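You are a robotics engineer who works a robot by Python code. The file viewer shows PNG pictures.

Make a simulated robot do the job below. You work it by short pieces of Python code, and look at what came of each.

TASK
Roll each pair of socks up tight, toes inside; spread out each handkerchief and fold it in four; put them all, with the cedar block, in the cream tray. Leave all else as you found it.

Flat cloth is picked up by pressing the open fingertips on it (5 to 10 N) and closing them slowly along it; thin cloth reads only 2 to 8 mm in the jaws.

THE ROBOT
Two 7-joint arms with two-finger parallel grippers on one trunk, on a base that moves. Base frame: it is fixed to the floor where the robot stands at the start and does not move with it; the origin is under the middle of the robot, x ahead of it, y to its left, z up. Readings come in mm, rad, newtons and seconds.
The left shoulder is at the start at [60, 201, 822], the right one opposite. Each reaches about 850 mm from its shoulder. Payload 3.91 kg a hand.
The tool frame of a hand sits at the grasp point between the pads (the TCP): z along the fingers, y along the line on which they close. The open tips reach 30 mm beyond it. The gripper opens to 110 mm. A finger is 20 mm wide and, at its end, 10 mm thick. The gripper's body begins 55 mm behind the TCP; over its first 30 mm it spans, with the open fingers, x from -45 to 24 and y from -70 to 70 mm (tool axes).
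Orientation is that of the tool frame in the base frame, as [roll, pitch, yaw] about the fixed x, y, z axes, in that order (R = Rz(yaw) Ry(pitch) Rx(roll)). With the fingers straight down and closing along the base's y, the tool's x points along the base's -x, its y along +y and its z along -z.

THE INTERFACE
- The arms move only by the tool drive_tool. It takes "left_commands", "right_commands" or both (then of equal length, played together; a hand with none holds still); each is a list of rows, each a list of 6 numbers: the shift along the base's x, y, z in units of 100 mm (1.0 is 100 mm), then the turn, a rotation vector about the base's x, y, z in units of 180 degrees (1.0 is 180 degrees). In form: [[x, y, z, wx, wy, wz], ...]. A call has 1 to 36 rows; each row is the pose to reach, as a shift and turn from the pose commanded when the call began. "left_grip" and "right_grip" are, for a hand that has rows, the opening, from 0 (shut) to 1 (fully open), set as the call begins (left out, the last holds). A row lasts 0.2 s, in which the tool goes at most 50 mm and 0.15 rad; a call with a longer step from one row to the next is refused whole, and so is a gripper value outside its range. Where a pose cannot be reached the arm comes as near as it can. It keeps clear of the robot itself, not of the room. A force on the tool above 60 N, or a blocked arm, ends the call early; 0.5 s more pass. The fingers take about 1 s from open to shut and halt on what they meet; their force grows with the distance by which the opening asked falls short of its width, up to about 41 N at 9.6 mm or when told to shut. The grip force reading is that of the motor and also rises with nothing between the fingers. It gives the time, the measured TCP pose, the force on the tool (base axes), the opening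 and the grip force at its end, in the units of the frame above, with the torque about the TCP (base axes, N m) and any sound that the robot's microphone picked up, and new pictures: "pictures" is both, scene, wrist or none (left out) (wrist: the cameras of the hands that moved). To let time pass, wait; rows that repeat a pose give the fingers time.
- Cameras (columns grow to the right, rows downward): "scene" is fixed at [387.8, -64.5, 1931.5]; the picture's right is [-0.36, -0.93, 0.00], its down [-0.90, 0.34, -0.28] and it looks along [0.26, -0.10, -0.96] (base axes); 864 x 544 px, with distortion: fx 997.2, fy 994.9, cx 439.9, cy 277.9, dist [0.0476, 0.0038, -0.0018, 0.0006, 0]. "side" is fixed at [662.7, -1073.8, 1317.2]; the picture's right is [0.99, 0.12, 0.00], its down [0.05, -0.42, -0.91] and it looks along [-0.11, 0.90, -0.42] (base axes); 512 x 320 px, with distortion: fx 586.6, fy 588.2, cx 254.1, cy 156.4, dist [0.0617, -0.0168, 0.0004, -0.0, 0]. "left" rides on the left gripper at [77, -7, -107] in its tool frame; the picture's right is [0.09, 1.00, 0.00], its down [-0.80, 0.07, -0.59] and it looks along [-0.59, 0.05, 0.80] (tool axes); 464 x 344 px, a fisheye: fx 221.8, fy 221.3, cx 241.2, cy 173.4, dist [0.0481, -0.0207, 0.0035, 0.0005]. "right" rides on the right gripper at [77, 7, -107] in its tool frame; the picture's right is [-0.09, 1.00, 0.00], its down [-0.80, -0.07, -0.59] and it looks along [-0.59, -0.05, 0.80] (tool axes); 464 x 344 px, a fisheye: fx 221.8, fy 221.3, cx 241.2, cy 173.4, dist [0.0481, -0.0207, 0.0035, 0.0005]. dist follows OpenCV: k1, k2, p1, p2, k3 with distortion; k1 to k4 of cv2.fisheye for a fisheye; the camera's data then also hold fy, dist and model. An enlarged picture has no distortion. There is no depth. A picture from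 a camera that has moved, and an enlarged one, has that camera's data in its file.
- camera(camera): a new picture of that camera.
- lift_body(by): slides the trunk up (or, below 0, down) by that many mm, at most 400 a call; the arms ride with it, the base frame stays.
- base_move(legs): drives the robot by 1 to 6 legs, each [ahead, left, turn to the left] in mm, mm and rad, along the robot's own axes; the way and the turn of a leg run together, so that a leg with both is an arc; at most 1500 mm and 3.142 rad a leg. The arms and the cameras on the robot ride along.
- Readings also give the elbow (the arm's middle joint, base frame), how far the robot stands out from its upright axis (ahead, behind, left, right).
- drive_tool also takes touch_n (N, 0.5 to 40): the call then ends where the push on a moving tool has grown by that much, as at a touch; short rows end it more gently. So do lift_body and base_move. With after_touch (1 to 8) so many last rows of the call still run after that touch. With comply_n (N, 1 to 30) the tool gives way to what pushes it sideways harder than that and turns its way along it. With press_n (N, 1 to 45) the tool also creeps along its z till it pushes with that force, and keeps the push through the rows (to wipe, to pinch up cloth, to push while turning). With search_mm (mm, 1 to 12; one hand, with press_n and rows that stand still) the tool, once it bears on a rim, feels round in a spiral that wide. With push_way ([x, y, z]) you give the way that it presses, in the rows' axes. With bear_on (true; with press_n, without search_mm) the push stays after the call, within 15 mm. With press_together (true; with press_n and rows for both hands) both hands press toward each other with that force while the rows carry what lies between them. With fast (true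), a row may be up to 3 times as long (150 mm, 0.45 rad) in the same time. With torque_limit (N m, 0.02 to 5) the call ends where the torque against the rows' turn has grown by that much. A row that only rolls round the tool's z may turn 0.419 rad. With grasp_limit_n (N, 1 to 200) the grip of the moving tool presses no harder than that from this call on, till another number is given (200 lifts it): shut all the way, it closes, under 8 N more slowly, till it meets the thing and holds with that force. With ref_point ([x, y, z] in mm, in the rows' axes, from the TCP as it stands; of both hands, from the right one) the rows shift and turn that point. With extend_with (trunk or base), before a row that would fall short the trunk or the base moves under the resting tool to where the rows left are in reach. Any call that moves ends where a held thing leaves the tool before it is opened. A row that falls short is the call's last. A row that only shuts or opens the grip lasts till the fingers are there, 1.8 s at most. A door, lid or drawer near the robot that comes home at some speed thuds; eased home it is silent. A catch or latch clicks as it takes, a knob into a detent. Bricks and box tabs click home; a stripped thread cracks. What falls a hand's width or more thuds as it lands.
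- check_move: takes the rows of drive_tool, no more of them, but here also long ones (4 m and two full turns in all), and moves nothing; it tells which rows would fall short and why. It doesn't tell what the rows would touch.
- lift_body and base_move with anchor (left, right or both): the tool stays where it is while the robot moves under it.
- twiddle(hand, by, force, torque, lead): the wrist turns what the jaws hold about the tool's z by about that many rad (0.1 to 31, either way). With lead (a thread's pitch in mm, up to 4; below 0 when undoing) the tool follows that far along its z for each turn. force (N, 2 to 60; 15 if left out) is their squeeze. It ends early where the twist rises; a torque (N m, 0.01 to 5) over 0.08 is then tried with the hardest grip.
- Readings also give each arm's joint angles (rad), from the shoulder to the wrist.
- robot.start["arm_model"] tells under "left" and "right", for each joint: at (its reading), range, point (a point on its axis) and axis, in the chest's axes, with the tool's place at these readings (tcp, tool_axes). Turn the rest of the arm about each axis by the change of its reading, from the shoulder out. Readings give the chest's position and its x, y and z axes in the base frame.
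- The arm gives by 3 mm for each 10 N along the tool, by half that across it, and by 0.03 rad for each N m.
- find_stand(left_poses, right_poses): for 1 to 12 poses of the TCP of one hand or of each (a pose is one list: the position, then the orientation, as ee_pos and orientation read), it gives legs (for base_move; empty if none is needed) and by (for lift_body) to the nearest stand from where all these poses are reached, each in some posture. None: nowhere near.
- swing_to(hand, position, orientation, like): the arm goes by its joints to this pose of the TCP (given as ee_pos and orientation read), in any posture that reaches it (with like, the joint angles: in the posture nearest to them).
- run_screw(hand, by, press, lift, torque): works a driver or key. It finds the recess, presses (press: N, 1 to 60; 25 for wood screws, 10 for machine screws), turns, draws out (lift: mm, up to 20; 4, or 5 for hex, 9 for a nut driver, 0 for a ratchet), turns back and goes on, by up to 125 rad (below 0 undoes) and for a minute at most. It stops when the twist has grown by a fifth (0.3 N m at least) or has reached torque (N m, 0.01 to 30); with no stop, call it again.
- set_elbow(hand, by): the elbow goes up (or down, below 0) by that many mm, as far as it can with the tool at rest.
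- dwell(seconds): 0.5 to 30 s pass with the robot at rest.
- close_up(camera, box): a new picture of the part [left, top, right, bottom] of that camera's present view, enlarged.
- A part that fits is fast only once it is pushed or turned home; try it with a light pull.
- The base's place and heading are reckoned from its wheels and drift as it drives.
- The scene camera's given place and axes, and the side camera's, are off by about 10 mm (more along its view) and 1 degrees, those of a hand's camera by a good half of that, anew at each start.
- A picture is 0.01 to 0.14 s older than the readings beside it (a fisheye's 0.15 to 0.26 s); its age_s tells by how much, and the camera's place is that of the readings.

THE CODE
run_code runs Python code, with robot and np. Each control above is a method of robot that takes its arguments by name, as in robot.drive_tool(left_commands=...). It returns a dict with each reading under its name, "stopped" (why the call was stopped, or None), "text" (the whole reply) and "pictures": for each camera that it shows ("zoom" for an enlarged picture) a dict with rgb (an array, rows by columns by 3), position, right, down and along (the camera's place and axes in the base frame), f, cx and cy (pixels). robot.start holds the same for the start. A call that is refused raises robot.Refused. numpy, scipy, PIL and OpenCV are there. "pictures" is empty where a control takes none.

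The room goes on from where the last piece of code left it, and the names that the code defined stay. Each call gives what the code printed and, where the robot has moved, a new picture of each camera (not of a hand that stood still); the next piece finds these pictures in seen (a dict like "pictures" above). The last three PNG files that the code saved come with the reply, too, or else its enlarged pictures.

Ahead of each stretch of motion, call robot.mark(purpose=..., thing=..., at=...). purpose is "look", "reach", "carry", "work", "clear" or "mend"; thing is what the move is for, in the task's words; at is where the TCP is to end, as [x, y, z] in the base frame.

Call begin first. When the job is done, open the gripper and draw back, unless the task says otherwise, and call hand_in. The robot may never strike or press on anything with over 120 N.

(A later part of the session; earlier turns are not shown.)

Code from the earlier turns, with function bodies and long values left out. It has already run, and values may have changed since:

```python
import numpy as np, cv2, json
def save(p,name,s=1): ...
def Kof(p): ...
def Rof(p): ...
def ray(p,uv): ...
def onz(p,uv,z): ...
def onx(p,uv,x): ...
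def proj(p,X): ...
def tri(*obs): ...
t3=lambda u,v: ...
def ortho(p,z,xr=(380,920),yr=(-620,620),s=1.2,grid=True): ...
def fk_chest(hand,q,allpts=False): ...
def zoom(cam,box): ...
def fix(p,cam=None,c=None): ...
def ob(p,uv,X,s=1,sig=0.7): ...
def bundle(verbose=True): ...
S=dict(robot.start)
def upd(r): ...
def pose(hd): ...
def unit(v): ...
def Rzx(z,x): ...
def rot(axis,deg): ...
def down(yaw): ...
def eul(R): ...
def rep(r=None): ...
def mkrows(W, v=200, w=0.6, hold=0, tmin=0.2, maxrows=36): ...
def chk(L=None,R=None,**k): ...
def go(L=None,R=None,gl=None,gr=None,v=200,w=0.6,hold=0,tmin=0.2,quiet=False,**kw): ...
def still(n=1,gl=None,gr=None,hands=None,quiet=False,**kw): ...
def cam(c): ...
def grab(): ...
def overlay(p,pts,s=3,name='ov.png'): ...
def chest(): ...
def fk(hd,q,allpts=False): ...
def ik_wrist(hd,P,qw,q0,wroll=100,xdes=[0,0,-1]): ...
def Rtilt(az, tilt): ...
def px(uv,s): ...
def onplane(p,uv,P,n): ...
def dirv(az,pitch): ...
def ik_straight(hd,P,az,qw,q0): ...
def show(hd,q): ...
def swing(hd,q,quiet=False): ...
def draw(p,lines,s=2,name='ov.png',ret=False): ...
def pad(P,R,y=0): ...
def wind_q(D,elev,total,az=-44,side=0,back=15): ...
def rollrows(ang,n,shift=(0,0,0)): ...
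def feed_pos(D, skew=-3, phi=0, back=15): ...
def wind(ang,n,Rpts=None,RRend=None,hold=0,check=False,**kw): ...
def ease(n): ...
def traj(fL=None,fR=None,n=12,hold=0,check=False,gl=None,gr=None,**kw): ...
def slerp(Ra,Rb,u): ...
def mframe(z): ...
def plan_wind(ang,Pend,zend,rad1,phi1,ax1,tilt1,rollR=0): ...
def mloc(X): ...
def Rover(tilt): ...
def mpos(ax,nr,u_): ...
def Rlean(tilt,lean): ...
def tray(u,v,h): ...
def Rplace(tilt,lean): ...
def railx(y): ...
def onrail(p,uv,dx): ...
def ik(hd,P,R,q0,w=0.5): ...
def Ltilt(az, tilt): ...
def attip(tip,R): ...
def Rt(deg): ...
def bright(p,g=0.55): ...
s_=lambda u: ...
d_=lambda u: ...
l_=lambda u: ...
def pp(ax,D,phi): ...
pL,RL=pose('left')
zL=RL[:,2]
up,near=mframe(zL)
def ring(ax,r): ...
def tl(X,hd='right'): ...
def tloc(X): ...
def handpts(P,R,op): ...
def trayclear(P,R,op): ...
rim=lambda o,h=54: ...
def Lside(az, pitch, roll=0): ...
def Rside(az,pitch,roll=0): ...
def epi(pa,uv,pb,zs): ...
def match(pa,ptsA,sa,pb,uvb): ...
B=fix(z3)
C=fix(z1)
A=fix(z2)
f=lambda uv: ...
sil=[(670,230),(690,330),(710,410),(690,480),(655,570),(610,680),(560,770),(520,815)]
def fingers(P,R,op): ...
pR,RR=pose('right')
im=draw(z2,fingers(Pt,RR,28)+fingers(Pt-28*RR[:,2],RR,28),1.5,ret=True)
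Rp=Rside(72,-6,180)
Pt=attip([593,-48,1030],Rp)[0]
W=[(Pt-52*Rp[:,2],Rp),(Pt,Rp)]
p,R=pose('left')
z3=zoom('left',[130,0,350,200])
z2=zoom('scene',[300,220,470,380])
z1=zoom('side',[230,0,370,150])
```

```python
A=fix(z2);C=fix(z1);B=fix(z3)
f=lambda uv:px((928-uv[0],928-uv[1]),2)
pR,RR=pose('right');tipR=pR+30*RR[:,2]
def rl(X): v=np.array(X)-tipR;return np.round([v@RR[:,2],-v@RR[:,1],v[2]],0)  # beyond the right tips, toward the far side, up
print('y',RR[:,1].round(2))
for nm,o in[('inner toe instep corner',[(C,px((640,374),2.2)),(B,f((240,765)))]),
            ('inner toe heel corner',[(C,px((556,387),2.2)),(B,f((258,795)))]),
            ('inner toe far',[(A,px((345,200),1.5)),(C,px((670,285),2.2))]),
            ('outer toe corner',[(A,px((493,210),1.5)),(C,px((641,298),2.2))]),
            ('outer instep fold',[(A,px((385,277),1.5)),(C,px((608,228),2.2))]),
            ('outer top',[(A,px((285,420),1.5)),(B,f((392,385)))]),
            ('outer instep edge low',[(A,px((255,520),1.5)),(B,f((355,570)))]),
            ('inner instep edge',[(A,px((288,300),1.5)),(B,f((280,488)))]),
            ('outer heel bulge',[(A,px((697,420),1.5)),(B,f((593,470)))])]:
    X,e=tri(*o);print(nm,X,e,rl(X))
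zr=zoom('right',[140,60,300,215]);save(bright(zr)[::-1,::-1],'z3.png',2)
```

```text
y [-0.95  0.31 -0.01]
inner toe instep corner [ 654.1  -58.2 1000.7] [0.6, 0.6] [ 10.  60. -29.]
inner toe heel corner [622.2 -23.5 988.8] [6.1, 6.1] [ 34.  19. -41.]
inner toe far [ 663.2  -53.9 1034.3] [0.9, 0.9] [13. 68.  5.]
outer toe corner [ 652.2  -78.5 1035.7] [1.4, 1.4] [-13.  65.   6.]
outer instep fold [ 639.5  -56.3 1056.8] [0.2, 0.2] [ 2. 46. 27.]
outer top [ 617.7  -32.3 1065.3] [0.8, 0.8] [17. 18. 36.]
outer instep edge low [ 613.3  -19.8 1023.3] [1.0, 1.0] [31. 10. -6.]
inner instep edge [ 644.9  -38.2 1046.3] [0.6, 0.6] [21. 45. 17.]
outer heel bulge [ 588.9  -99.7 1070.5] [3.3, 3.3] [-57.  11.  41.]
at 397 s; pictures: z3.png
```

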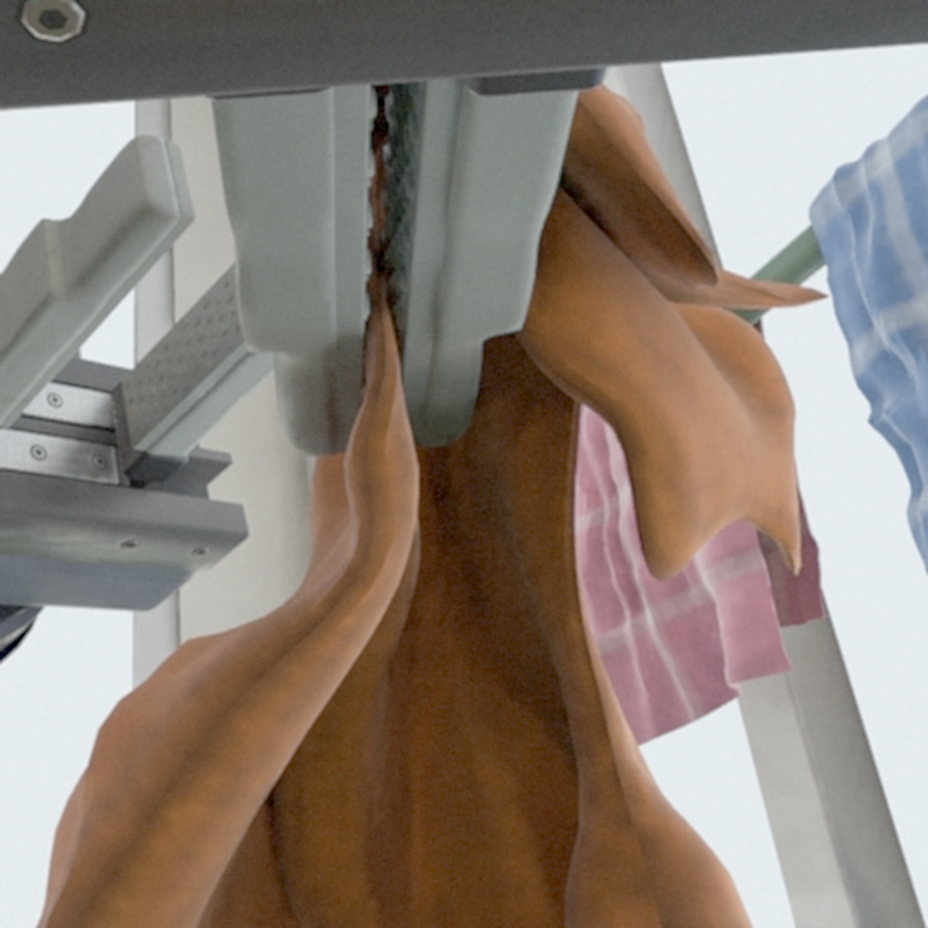

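```python
pR,RR=pose('right');p,R=pose('left')
RR2=Rside(106,-4,180);tR2=np.array([556,-72,1030.]);PR2=attip(tR2,RR2)[0]
def rw(s,far,up_,R=None,t=None):
    R=RR2 if R is None else R;t=tR2 if t is None else t
    return t+s*R[:,2]-far*R[:,1]-up_*R[:,0]
G=rw(-22,42,14);print(G)
RL2=Lside(-95,-5,45);PL2=attip(G-85*RL2[:,2],RL2)[0]
WL=[(p*.65+PL2*.35+np.array([0,25,0]),Lside(-75,5,-105)),(p*.3+PL2*.7+np.array([0,20,0]),Lside(-85,0,-30)),(PL2,RL2)]
WR=[(pR+(PR2-pR)*k,slerp(RR,RR2,k)) for k in(.4,.8,1)]
qn=S['left_joint angles']
for P_,R_ in WL: qn,e=ik('left',P_,R_,qn);print(round(e,1),end=' ');show('left',qn)
q,e=ik('right',PR2,RR2,S['right_joint angles']);print(round(e,1),end=' ');show('right',q)
print('near',mframe(RL2[:,2])[1].round(2),'x',RL2[:,0].round(2))
r=chk(L=WL[:2],R=WR[:2])
```

```text
[ 602.15305655  -80.58071432 1045.50053913]
0.0 [-1.28, 0.57, -1.44, 1.76, -1.24, -1.54, -0.05] [ 591.   49. 1072.] az -75 pitch 5 x [ 0.94  0.23 -0.26] elbow [ 246.  189. 1149.]
0.0 [-1.1, 0.74, -1.46, 1.57, -1.22, -1.82, -1.26] [ 602.   49. 1063.] az -85 pitch -0 x [0.5  0.04 0.87] elbow [ 297.  151. 1126.]
0.0 [-0.97, 0.83, -1.39, 1.37, -1.23, -1.96, -2.51] [ 612.   34. 1056.] az -95 pitch -5 x [-0.71  0.    0.7 ] elbow [ 335.  141. 1107.]
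0.0 [0.53, 0.42, 0.55, 1.36, 0.9, 1.77, -1.73] [ 564. -101. 1032.] az 106 pitch -4 x [ 0.02 -0.07 -1.  ] elbow [ 312. -317. 1089.]
near [-1.    0.09  0.  ] x [-0.71  0.    0.7 ]
23 rows: every row is in reach
at 397 s; pictures: scene, side
```

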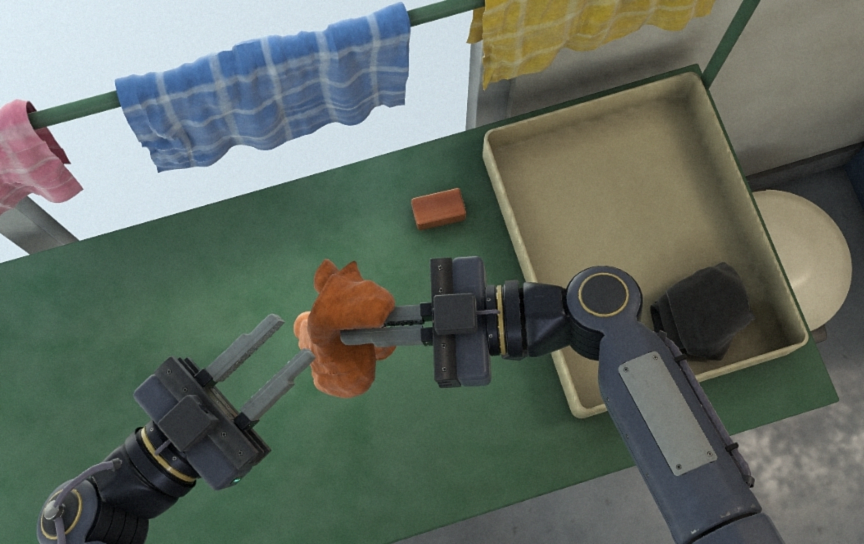

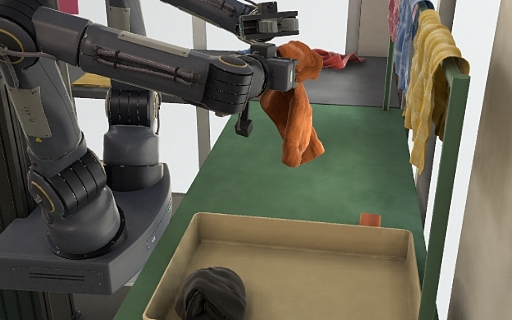

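```python
tR2=np.array([548,-92,1030.]);PR2=attip(tR2,RR2)[0]
G=rw(-22,42,14)
RL2=Lside(-86,-5,45);PL2=attip(G-80*RL2[:,2],RL2)[0]
WL=[(p*.65+PL2*.35+np.array([0,15,0]),Lside(-73,5,-105)),(p*.3+PL2*.7+np.array([0,15,0]),Lside(-80,0,-30)),(PL2,RL2)]
WR=[(pR+(PR2-pR)*k,slerp(RR,RR2,k)) for k in(.45,.85,1)]
qn=S['left_joint angles']
for P_,R_ in WL: qn,e=ik('left',P_,R_,qn);print(round(e,1),end=' ');show('left',qn)
q,e=ik('right',PR2,RR2,S['right_joint angles']);print(round(e,1),end=' ');show('right',q)
r=chk(L=WL[:2],R=WR[:2])
if 'every' in r['text']:
    robot.mark(purpose='mend',thing='orange socks (take a deep grip on the toes)',at=[float(x) for x in attip(G,RL2)[0]])
    go(L=WL,R=WR,gl=40,w=0.52)
z3=zoom('left',[150,20,340,200]);z2=zoom('scene',[320,240,490,420]);z1=zoom('side',[210,10,350,160])
save(bright(z3),'z3.png',2);save(bright(z2),'z2.png',1.5);save(bright(z1),'z1.png',2.2)
```

```text
0.0 [-1.38, 0.59, -1.49, 1.81, -1.19, -1.47, -0.06] [ 582.   31. 1072.] az -73 pitch 5 x [ 0.93  0.26 -0.26] elbow [ 229.  179. 1149.]
0.0 [-1.28, 0.76, -1.57, 1.7, -1.17, -1.72, -1.26] [ 584.   27. 1063.] az -80 pitch -0 x [0.49 0.09 0.87] elbow [ 260.  131. 1129.]
0.0 [-1.21, 0.97, -1.69, 1.59, -1.04, -1.94, -2.46] [ 587.    9. 1055.] az -86 pitch -5 x [-0.7  -0.11  0.7 ] elbow [ 292.   78. 1092.]
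0.0 [0.57, 0.4, 0.54, 1.36, 0.91, 1.83, -1.74] [ 556. -121. 1032.] az 106 pitch -4 x [ 0.02 -0.07 -1.  ] elbow [ 304. -320. 1091.]
23 rows: every row is in reach
t=406.1 stop=None
 L p=[586.8, 8.4, 1055.0] z=[0.07, -0.99, -0.09] x=[-0.7, -0.11, 0.71] F=[1.0, 0.7, -0.3] open=39.9 gf=0.1 q=[-1.22, 0.76, -1.48, 1.59, -1.26, -1.74, -2.54]
 R p=[556.8, -120.8, 1032.1] z=[-0.27, 0.96, -0.07] x=[0.02, -0.07, -1.0] F=[-0.9, 0.2, -0.9] open=3.6 gf=40.9 q=[0.6, 0.39, 0.57, 1.37, 0.89, 1.82, -1.73]
at 406 s; pictures: scene, right, left, side, z3.png, z2.png, z1.png
```

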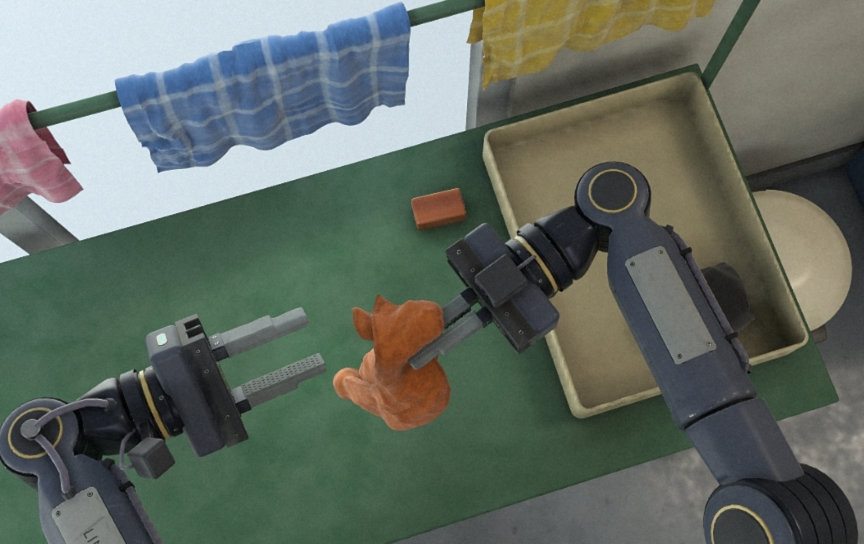

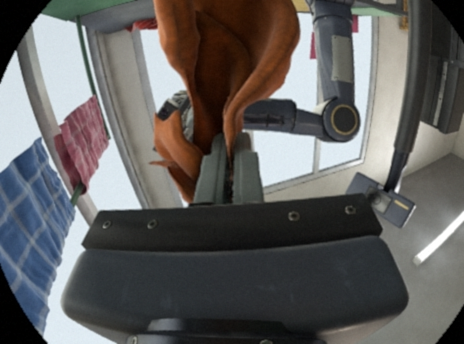

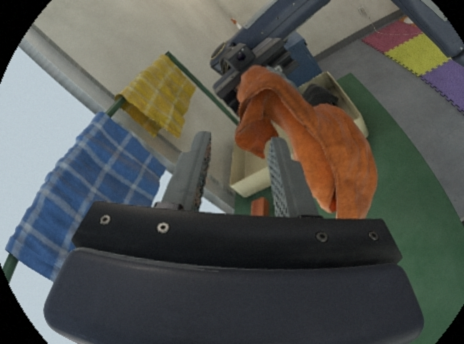

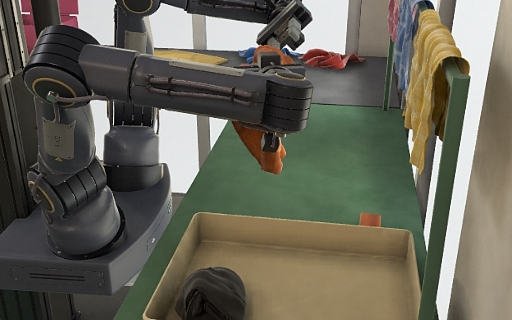

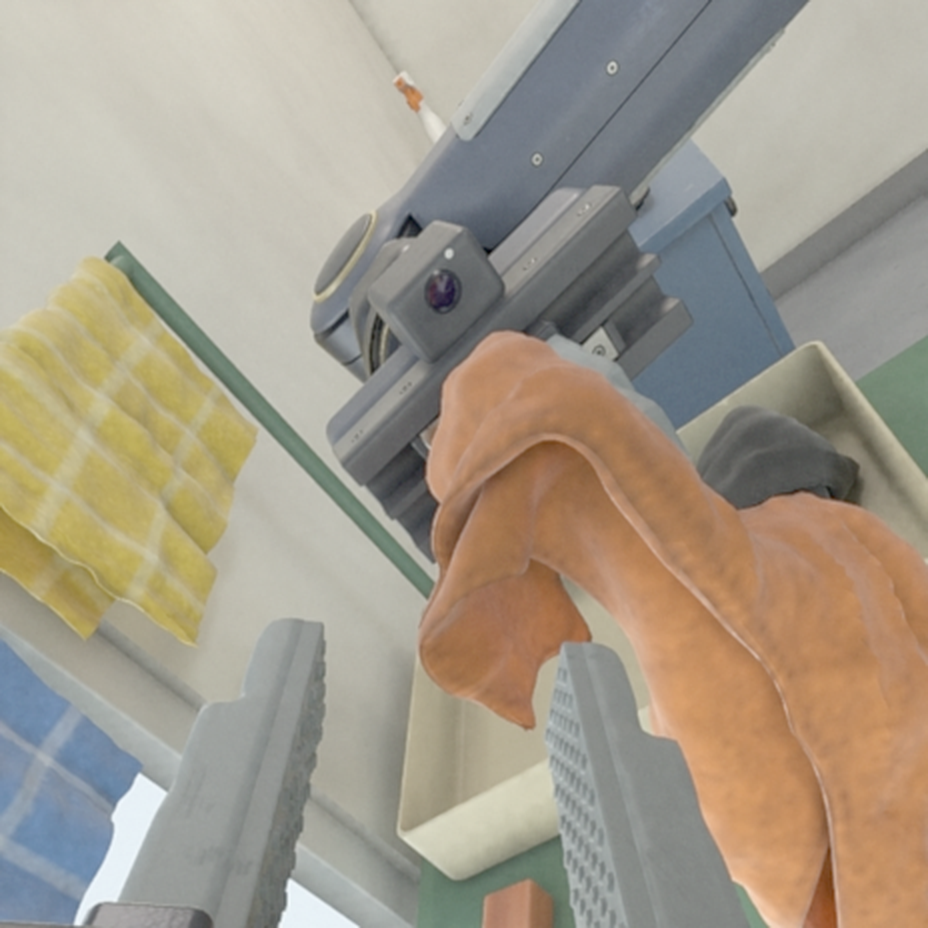

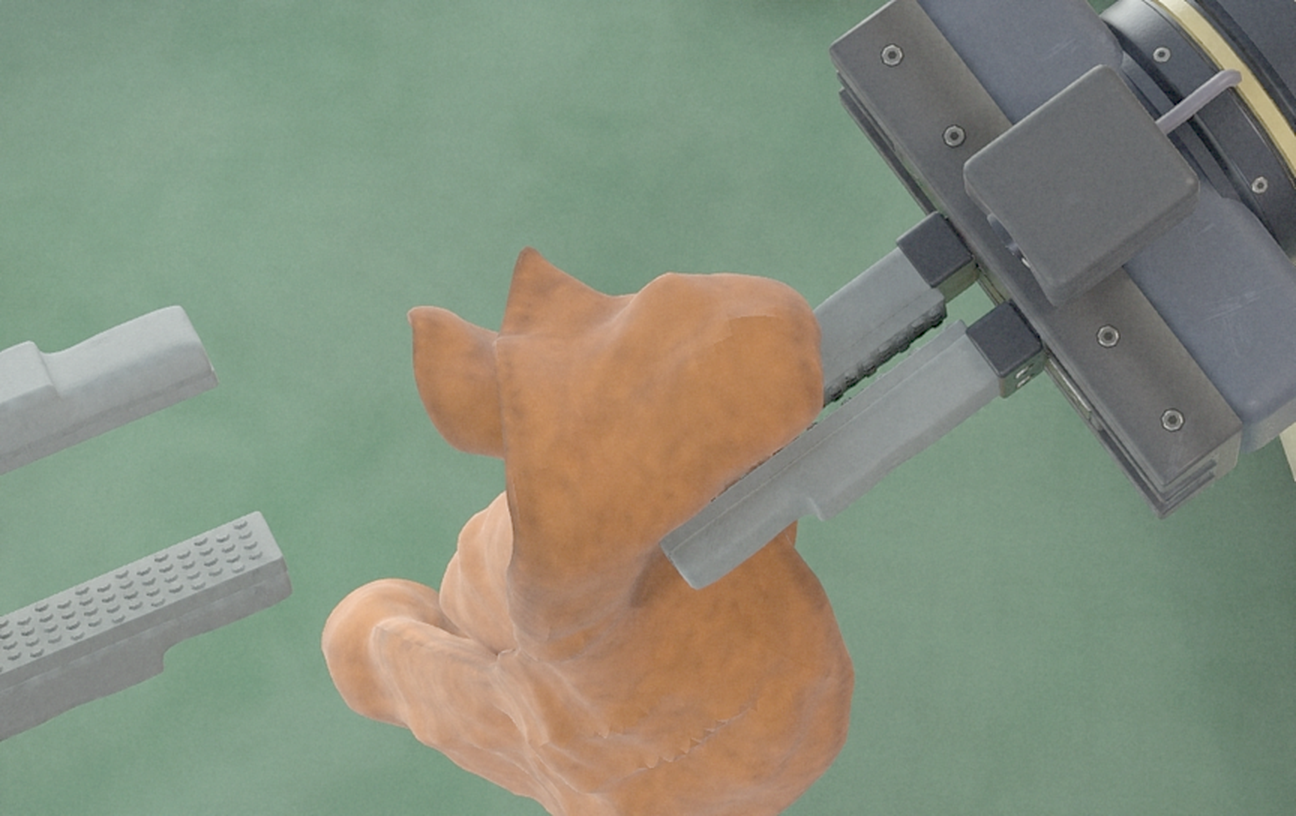

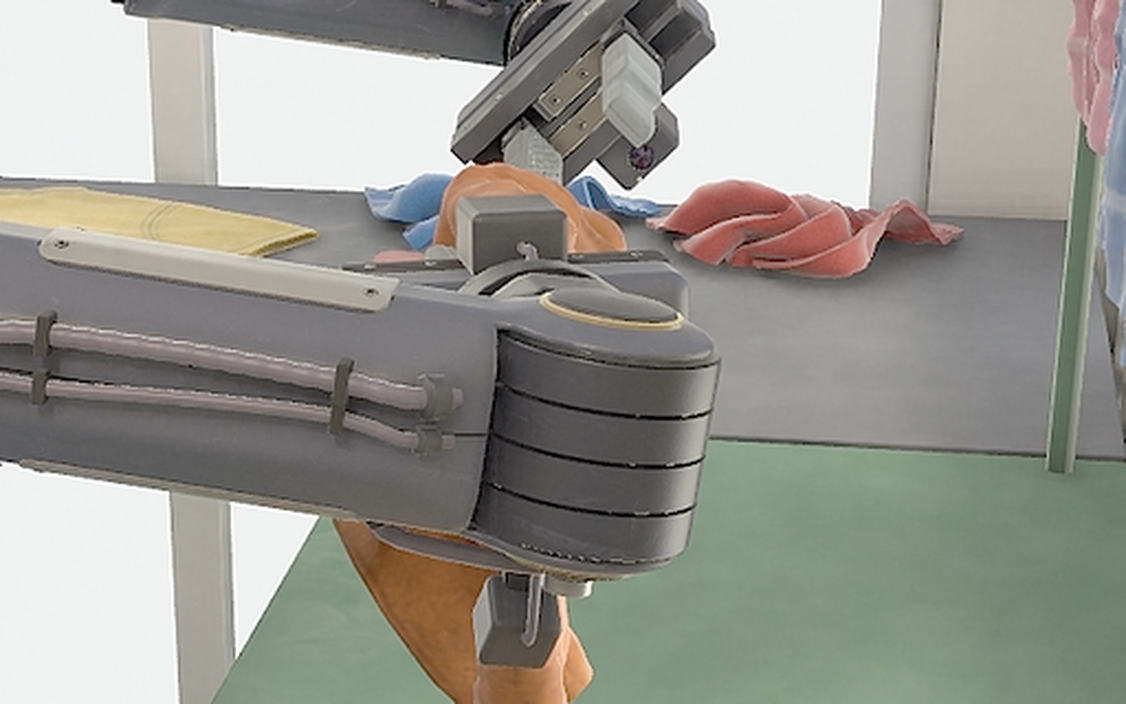

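```python
A=fix(z2);B=fix(z3);p,R=pose('left')
def tl2(X): return ((np.array(X)-(p+30*R[:,2]))@R).round(0)
for nm,a,b in[('outer instep fold',(497,338),(440,510)),('inner round',(418,380),(422,650)),('inner tip',(410,312),(430,672)),('outer top edge',(508,470),(560,436)),('outer corner',(527,248),(432,590)),('inner/outer cross',(500,455),(500,480)),('outer edge low',(513,590),(660,545))]:
    X,e=tri((A,px(a,1.5)),(B,px(b,2)));print(nm,X,e,tl2(X))
Pg=attip(G,R)[0];print(tl2(G))
Ls=fingers(Pg,R,30)+fingers(Pg-35*R[:,2],R,30)
im=draw(z3,Ls,2,ret=True);save((255*(im/255.)**.55),'z3.png')
im=draw(z2,Ls,1.5,ret=True);save((255*(im/255.)**.55),'z2.png')
zr=zoom('right',[130,70,280,215]);im=draw(zr,Ls,2,ret=True);save((255*(im/255.)**.55)[::-1,::-1],'z1.png')
```

```text
outer instep fold [ 588.2  -77.1 1057.5] [3.7, 3.7] [10. -4. 55.]
inner round [ 597.8  -57.6 1041. ] [4.5, 4.5] [-10.   1.  38.]
inner tip [ 608.2  -62.3 1033.2] [0.9, 0.9] [-23.  -1.  44.]
outer top edge [ 560.1  -70.  1057.2] [6.2, 6.2] [29. 16. 46.]
outer corner [ 607.9  -89.6 1038. ] [4.4, 4.4] [-16.  -4.  70.]
inner/outer cross [ 569.1  -69.3 1056.9] [0.7, 0.7] [22. 10. 46.]
outer edge low [ 549.5  -62.7 1026.8] [0.2, 0.2] [14. 45. 41.]
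[ 0.  0. 80.]
at 406 s; pictures: z3.png, z2.png, z1.png
```

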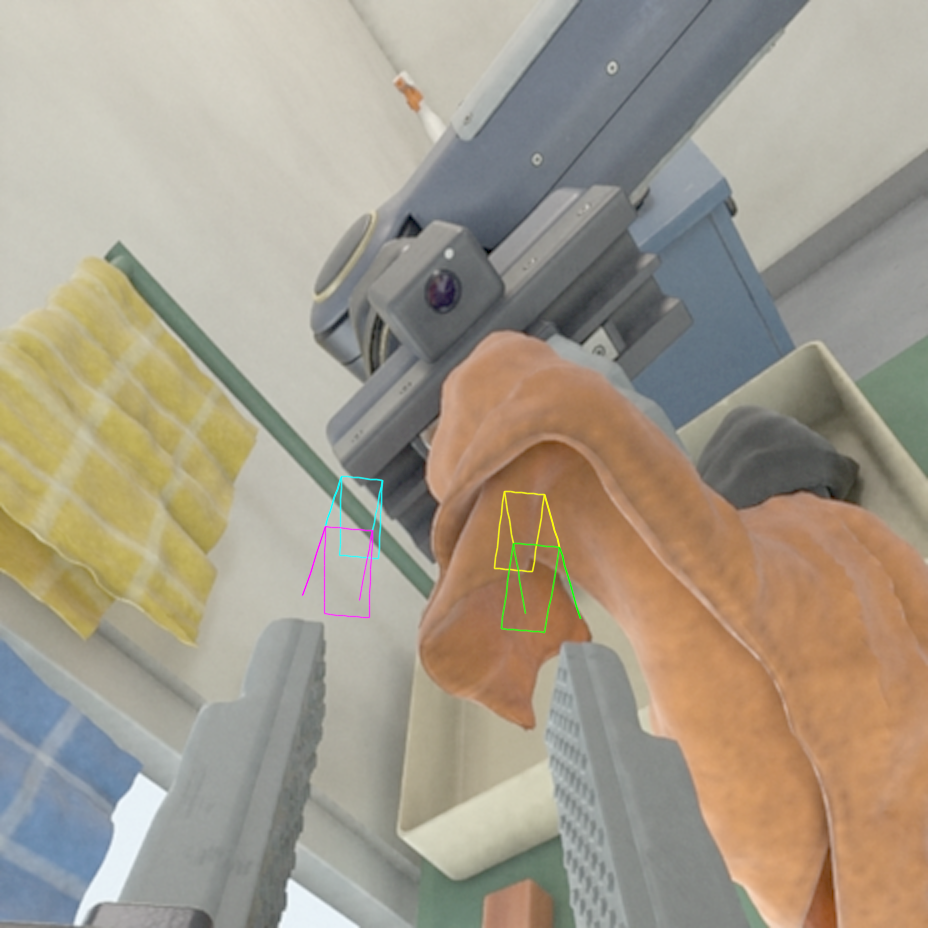

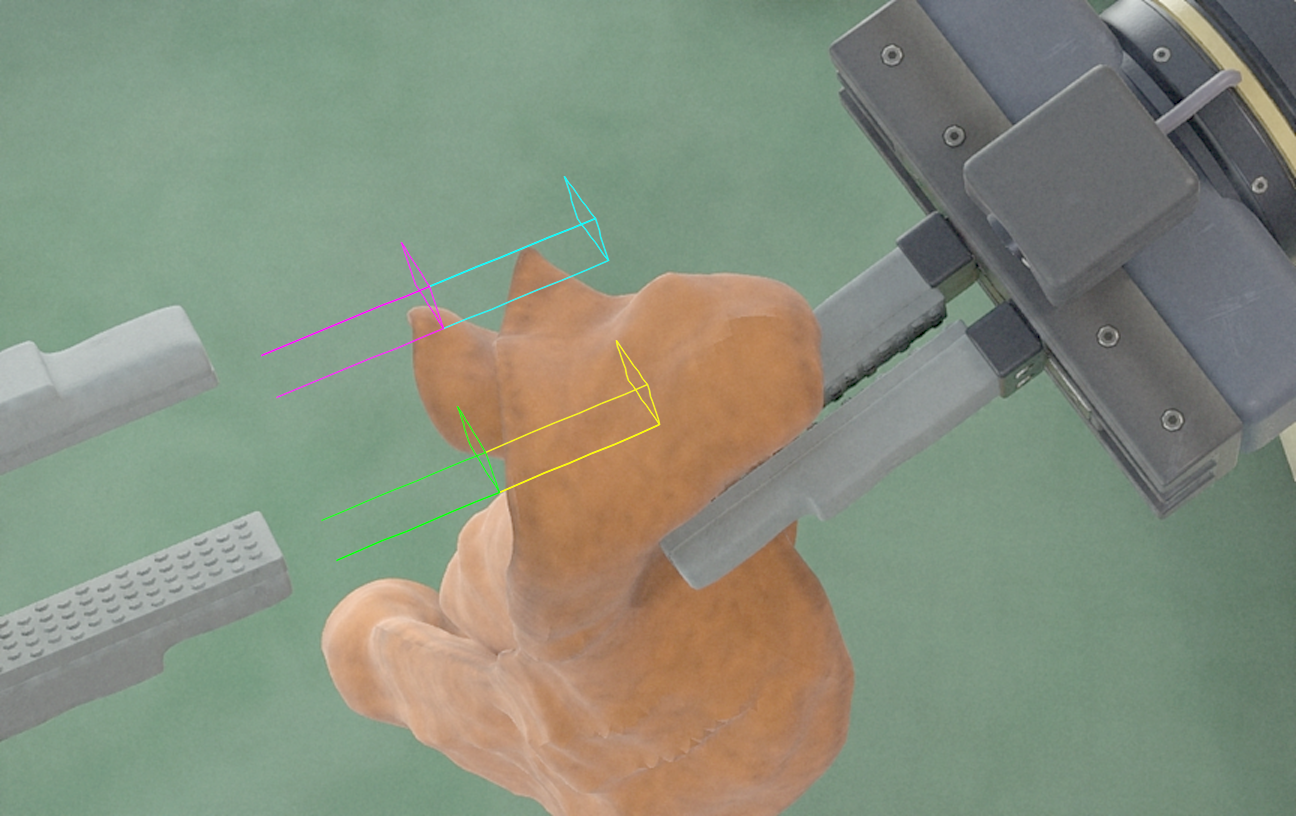

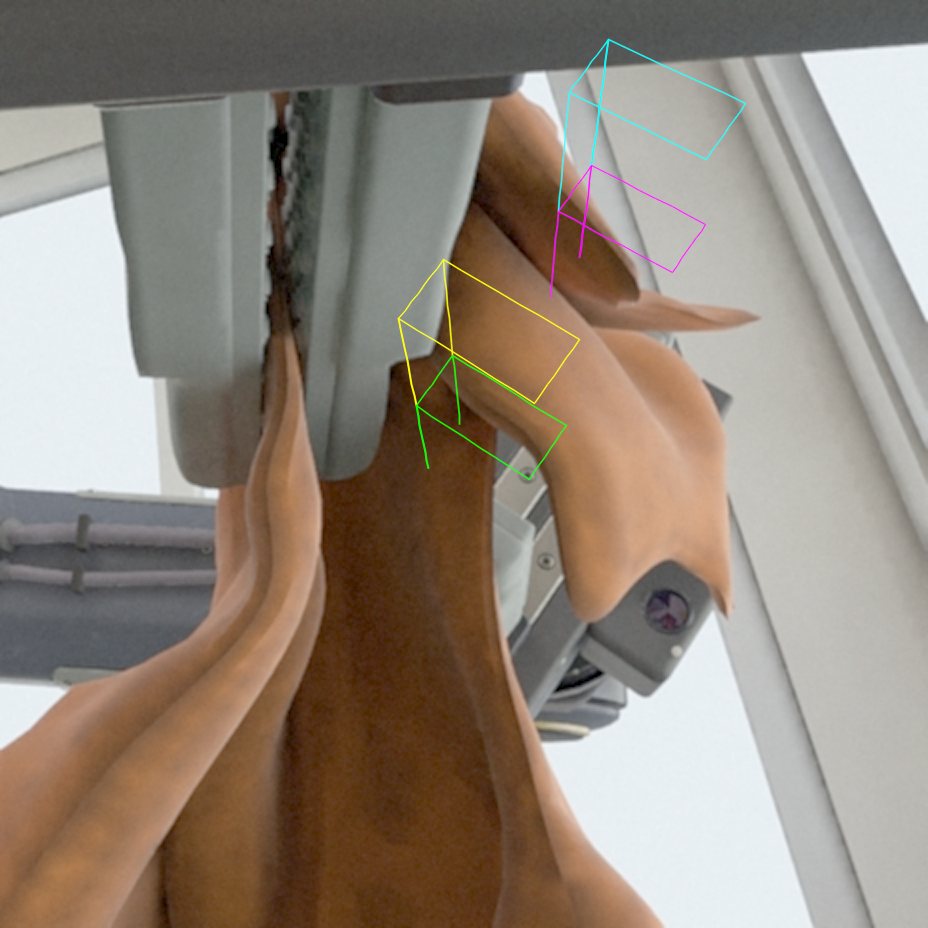

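```python
p,R=pose('left')
W=[(p+R@np.array([-2,1,40.]),R),(p+R@np.array([-3,4,80.]),R)]
r=chk(L=W)
if 'every' in r['text']:
    go(L=W,gl=32,v=60,quiet=True)
    z0=zoom('left',[170,70,320,200]);save(bright(z0),'z1.png',2)
    go(L=[(p+R@np.array([-3,2,80.]),R)],gl=0,hold=4)
z3=zoom('left',[170,70,320,200]);z2=zoom('scene',[340,260,490,420])
save(bright(z3),'z3.png',2);save(bright(z2),'z2.png',1.5)
```

```text
4 rows: every row is in reach
t=410.1 stop=None
 L p=[592.8, -70.8, 1043.9] z=[0.07, -0.99, -0.09] x=[-0.7, -0.11, 0.71] F=[-0.1, 1.1, -0.1] open=4.3 gf=40.8 q=[-1.27, 0.87, -1.4, 1.53, -1.15, -1.6, -2.51]
 R p=[556.9, -120.9, 1032.2] z=[-0.27, 0.96, -0.07] x=[0.02, -0.07, -1.0] F=[-0.2, 0.4, -0.9] open=3.6 gf=41.3 q=[0.6, 0.39, 0.57, 1.37, 0.89, 1.82, -1.73]
at 411 s; pictures: scene, left, side, z1.png, z3.png, z2.png
```

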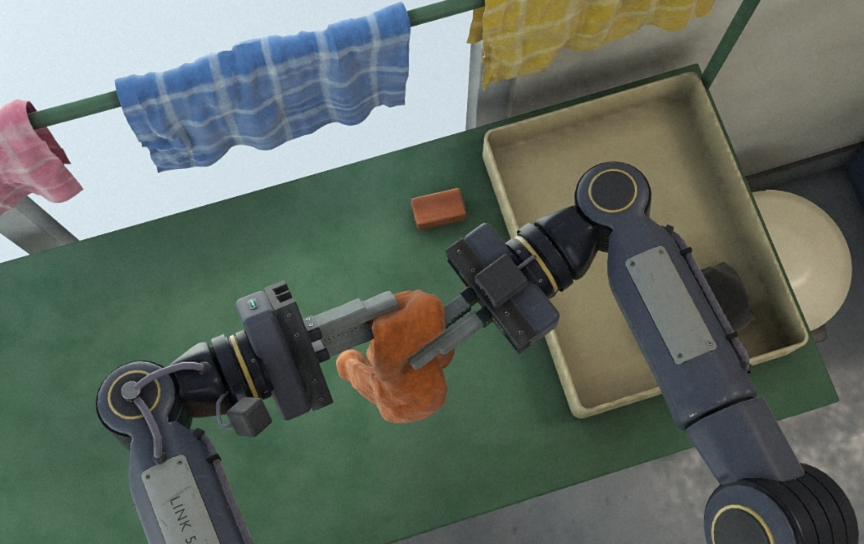

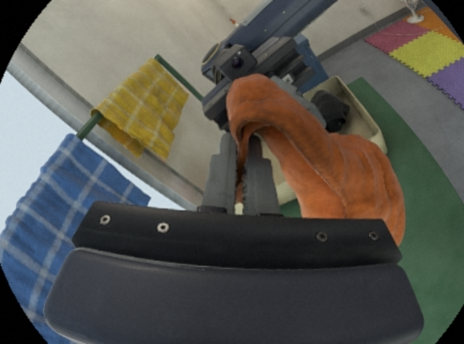

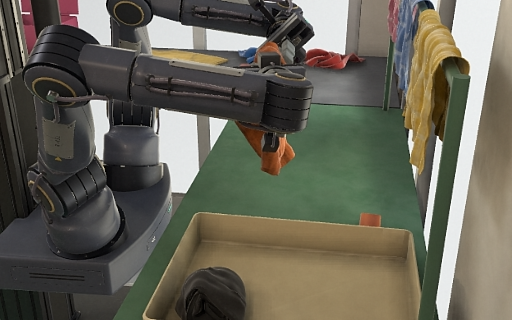

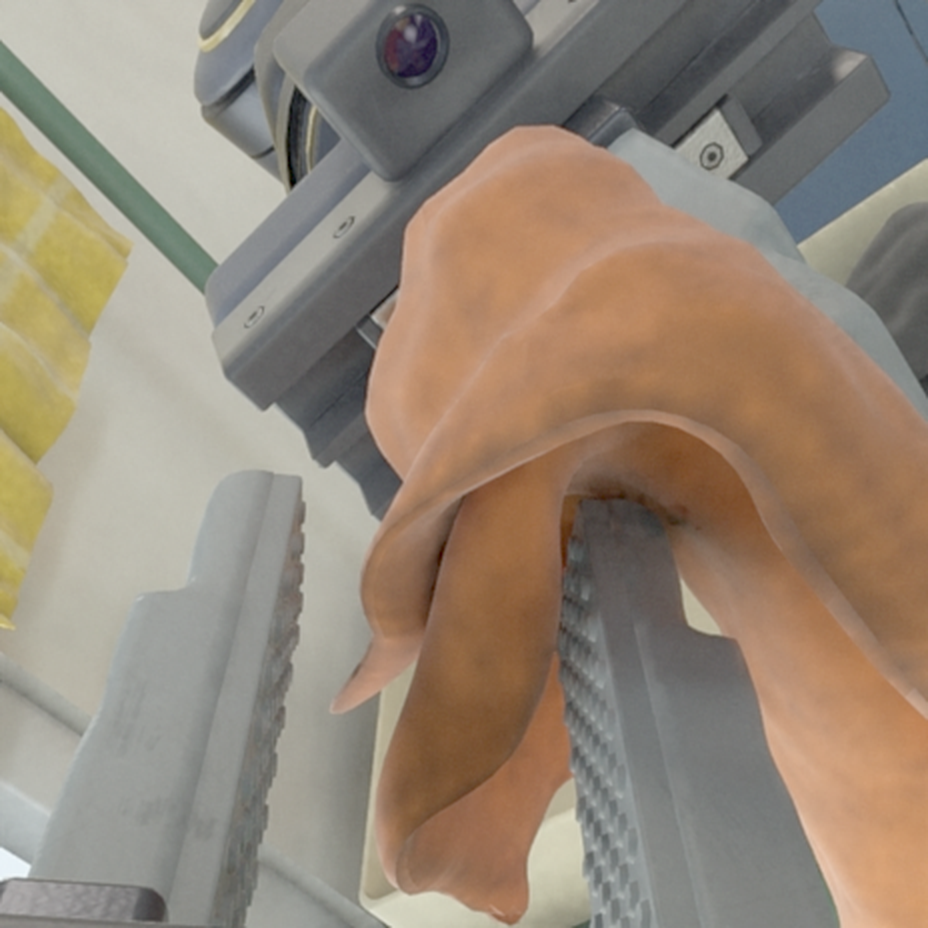

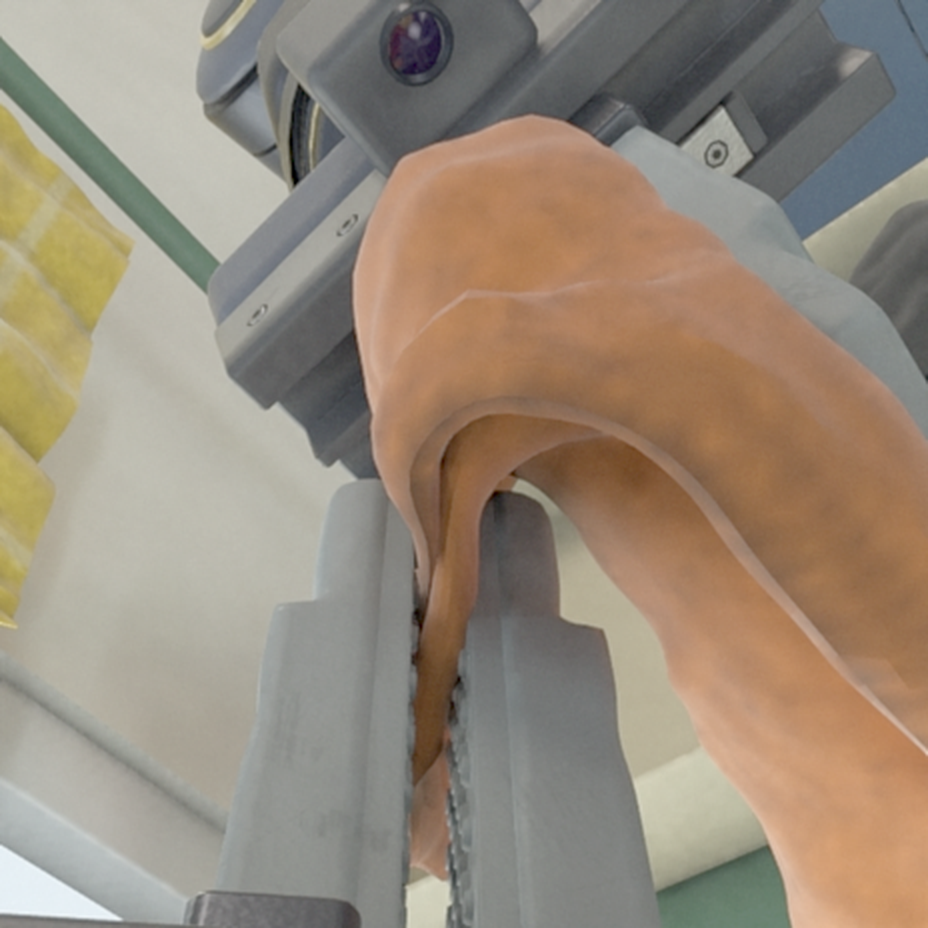

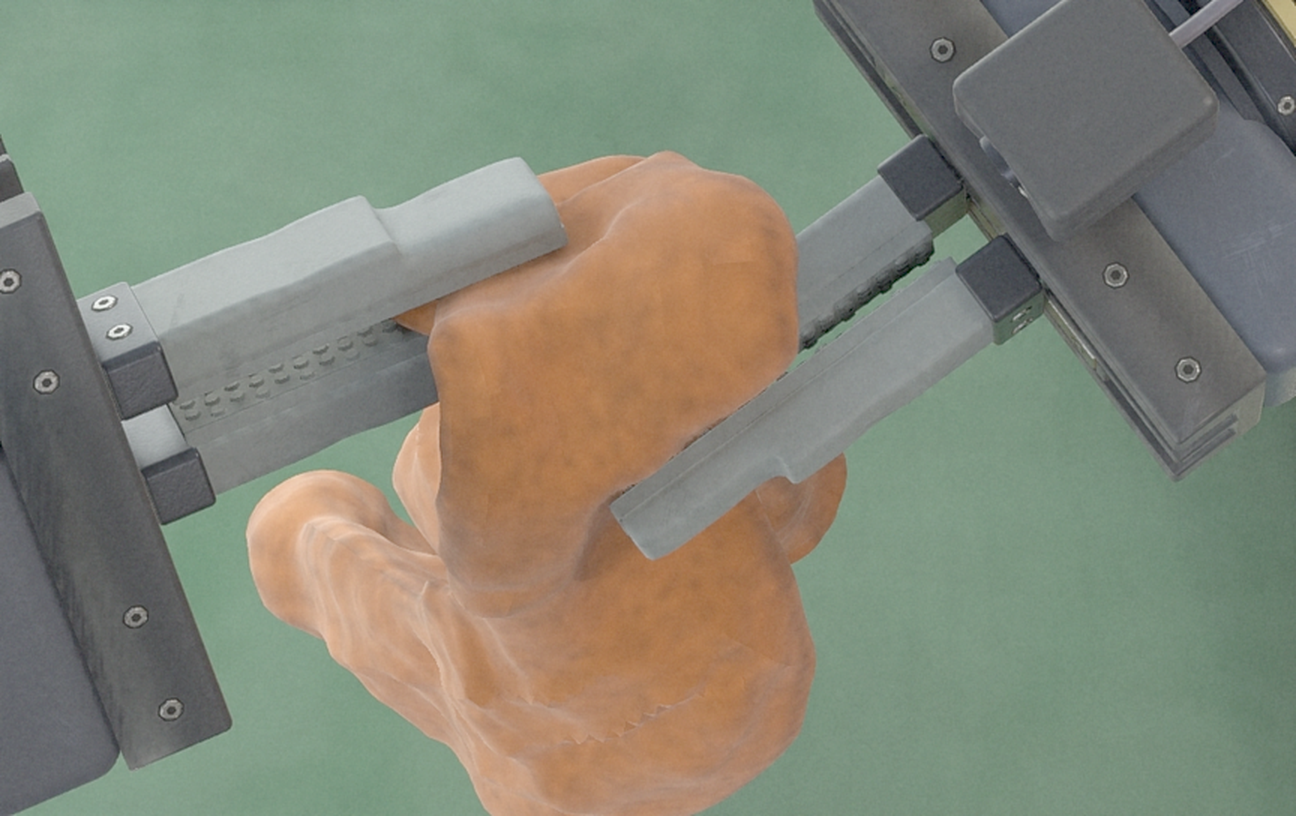

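```python
qn=S['left_joint angles']
for P,az in[([590,-50,1095],-60),([590,-30,1095],-62),([600,-60,1095],-64)]:
    q=ik_straight('left',np.array(P,float),az,[-1.3,0,-2.4],[0.2,0.4,1.2,1.75,0,0,0]);show('left',q)
PW=np.array([590,-40,1095.]);zW=dirv(-61,0)
def frameW(P,z):
    global pL,zL,up,near
    pL=np.array(P,float);zL=unit(z);up,near=mframe(zL)
def slotR(ax,D,phi,slot_phi=None,mis=8):
    e=np.cos(np.radians(phi))*up+np.sin(np.radians(phi))*near
    sp=phi if slot_phi is None else slot_phi
    xs=np.cos(np.radians(sp))*up+np.sin(np.radians(sp))*near
    Rr=rot([0,0,1],-mis)@Rzx(-zL,xs)
    return attip(pL+ax*zL+D*e,Rr)
frameW(PW,zW);qr=S['right_joint angles']
for a in[(12,50,115,160),(8,90,135,160),(0,130,145,160),(-30,180,150,160),(-55,235,150,160)]:
    P_,R_=slotR(*a);qr,e=ik('right',P_,R_,qr);print(round(e,1),'cam',(P_+R_@[97,0,-110]).round(0),end=' ');show('right',qr)
p,R=pose('left');pR,RR=pose('right');frameW(p,R[:,2]);print(mloc(pR+30*RR[:,2]));frameW(PW,zW)
```

```text
[0.28, 0.44, 1.2, 1.73, -1.3, 0.0, -2.4] [ 590.  -50. 1095.] az -60 pitch -0 x [0.05 0.02 1.  ] elbow [ 332.  398. 1097.]
[0.45, 0.53, 1.39, 1.77, -1.3, 0.0, -2.4] [ 590.  -30. 1095.] az -62 pitch 3 x [0.11 0.11 0.99] elbow [ 348.  426. 1071.]
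[0.3, 0.59, 1.28, 1.69, -1.3, 0.0, -2.4] [ 600.  -60. 1095.] az -64 pitch 3 x [0.14 0.13 0.98] elbow [ 374.  404. 1067.]
0.0 cam [ 575. -215.  983.] [0.48, 0.47, 0.58, 1.22, 0.96, 1.86, -1.25] [ 567. -100. 1074.] az 111 pitch -0 x [-0.32 -0.12 -0.94] elbow [ 329. -316. 1082.]
0.0 cam [ 557. -220.  940.] [0.55, 0.43, 0.56, 1.39, 0.93, 1.85, -1.4] [ 549. -106. 1031.] az 111 pitch -0 x [-0.32 -0.12 -0.94] elbow [ 316. -322. 1085.]
0.0 cam [ 544. -219.  897.] [0.59, 0.44, 0.54, 1.52, 0.89, 1.82, -1.54] [ 536. -104.  989.] az 111 pitch -0 x [-0.32 -0.12 -0.94] elbow [ 313. -326. 1083.]
0.0 cam [ 516. -200.  848.] [0.62, 0.43, 0.53, 1.72, 0.85, 1.73, -1.71] [507. -85. 939.] az 111 pitch -0 x [-0.32 -0.12 -0.94] elbow [ 309. -328. 1083.]
0.0 cam [ 480. -191.  800.] [0.66, 0.43, 0.51, 1.9, 0.8, 1.65, -1.88] [471. -77. 891.] az 111 pitch -0 x [-0.32 -0.12 -0.94] elbow [ 306. -333. 1081.]
[ 19.  45. -12.]
at 411 s; pictures: none, as the robot has not moved
```

```python
PW=np.array([590,-40,1112.]);frameW(PW,dirv(-61,0))
RLw=Lside(-61,0,45)
p,R=pose('left');pR,RR=pose('right')
P1,R1=slotR(10,50,115,160)
r=chk(L=[(PW,RLw)],R=[(P1,R1)])
if 'every' in r['text']:
    robot.mark(purpose='mend',thing='orange socks (smooth them out before rolling)',at=[float(x) for x in slotR(-50,230,140,160)[0]])
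    still(1,gr=17,quiet=True)
    go(L=[(PW,RLw)],R=[(P1,R1)],v=70,w=0.35)
z3=zoom('right',[130,0,350,215]);z2=zoom('scene',[290,240,470,420]);z1=zoom('left',[180,60,420,230])
save(bright(z3)[::-1,::-1],'z3.png',2);save(bright(z2),'z2.png',1.5);save(bright(z1),'z1.png',2)
```

```text
6 rows: every row is in reach
t=415.7 stop=None
 L p=[590.2, -39.9, 1112.3] z=[0.49, -0.87, 0.0] x=[-0.62, -0.34, 0.71] F=[1.0, 0.7, -0.5] open=4.3 gf=41.0 q=[-1.63, 0.83, -1.7, 1.7, -1.09, -1.19, -2.39]
 R p=[566.1, -98.8, 1090.6] z=[-0.35, 0.94, -0.0] x=[-0.31, -0.12, -0.94] F=[-1.1, 0.6, -1.1] open=16.5 gf=0.0 q=[0.47, 0.45, 0.59, 1.19, 0.98, 1.86, -1.21]
at 416 s; pictures: scene, right, left, side, z3.png, z2.png, z1.png
```

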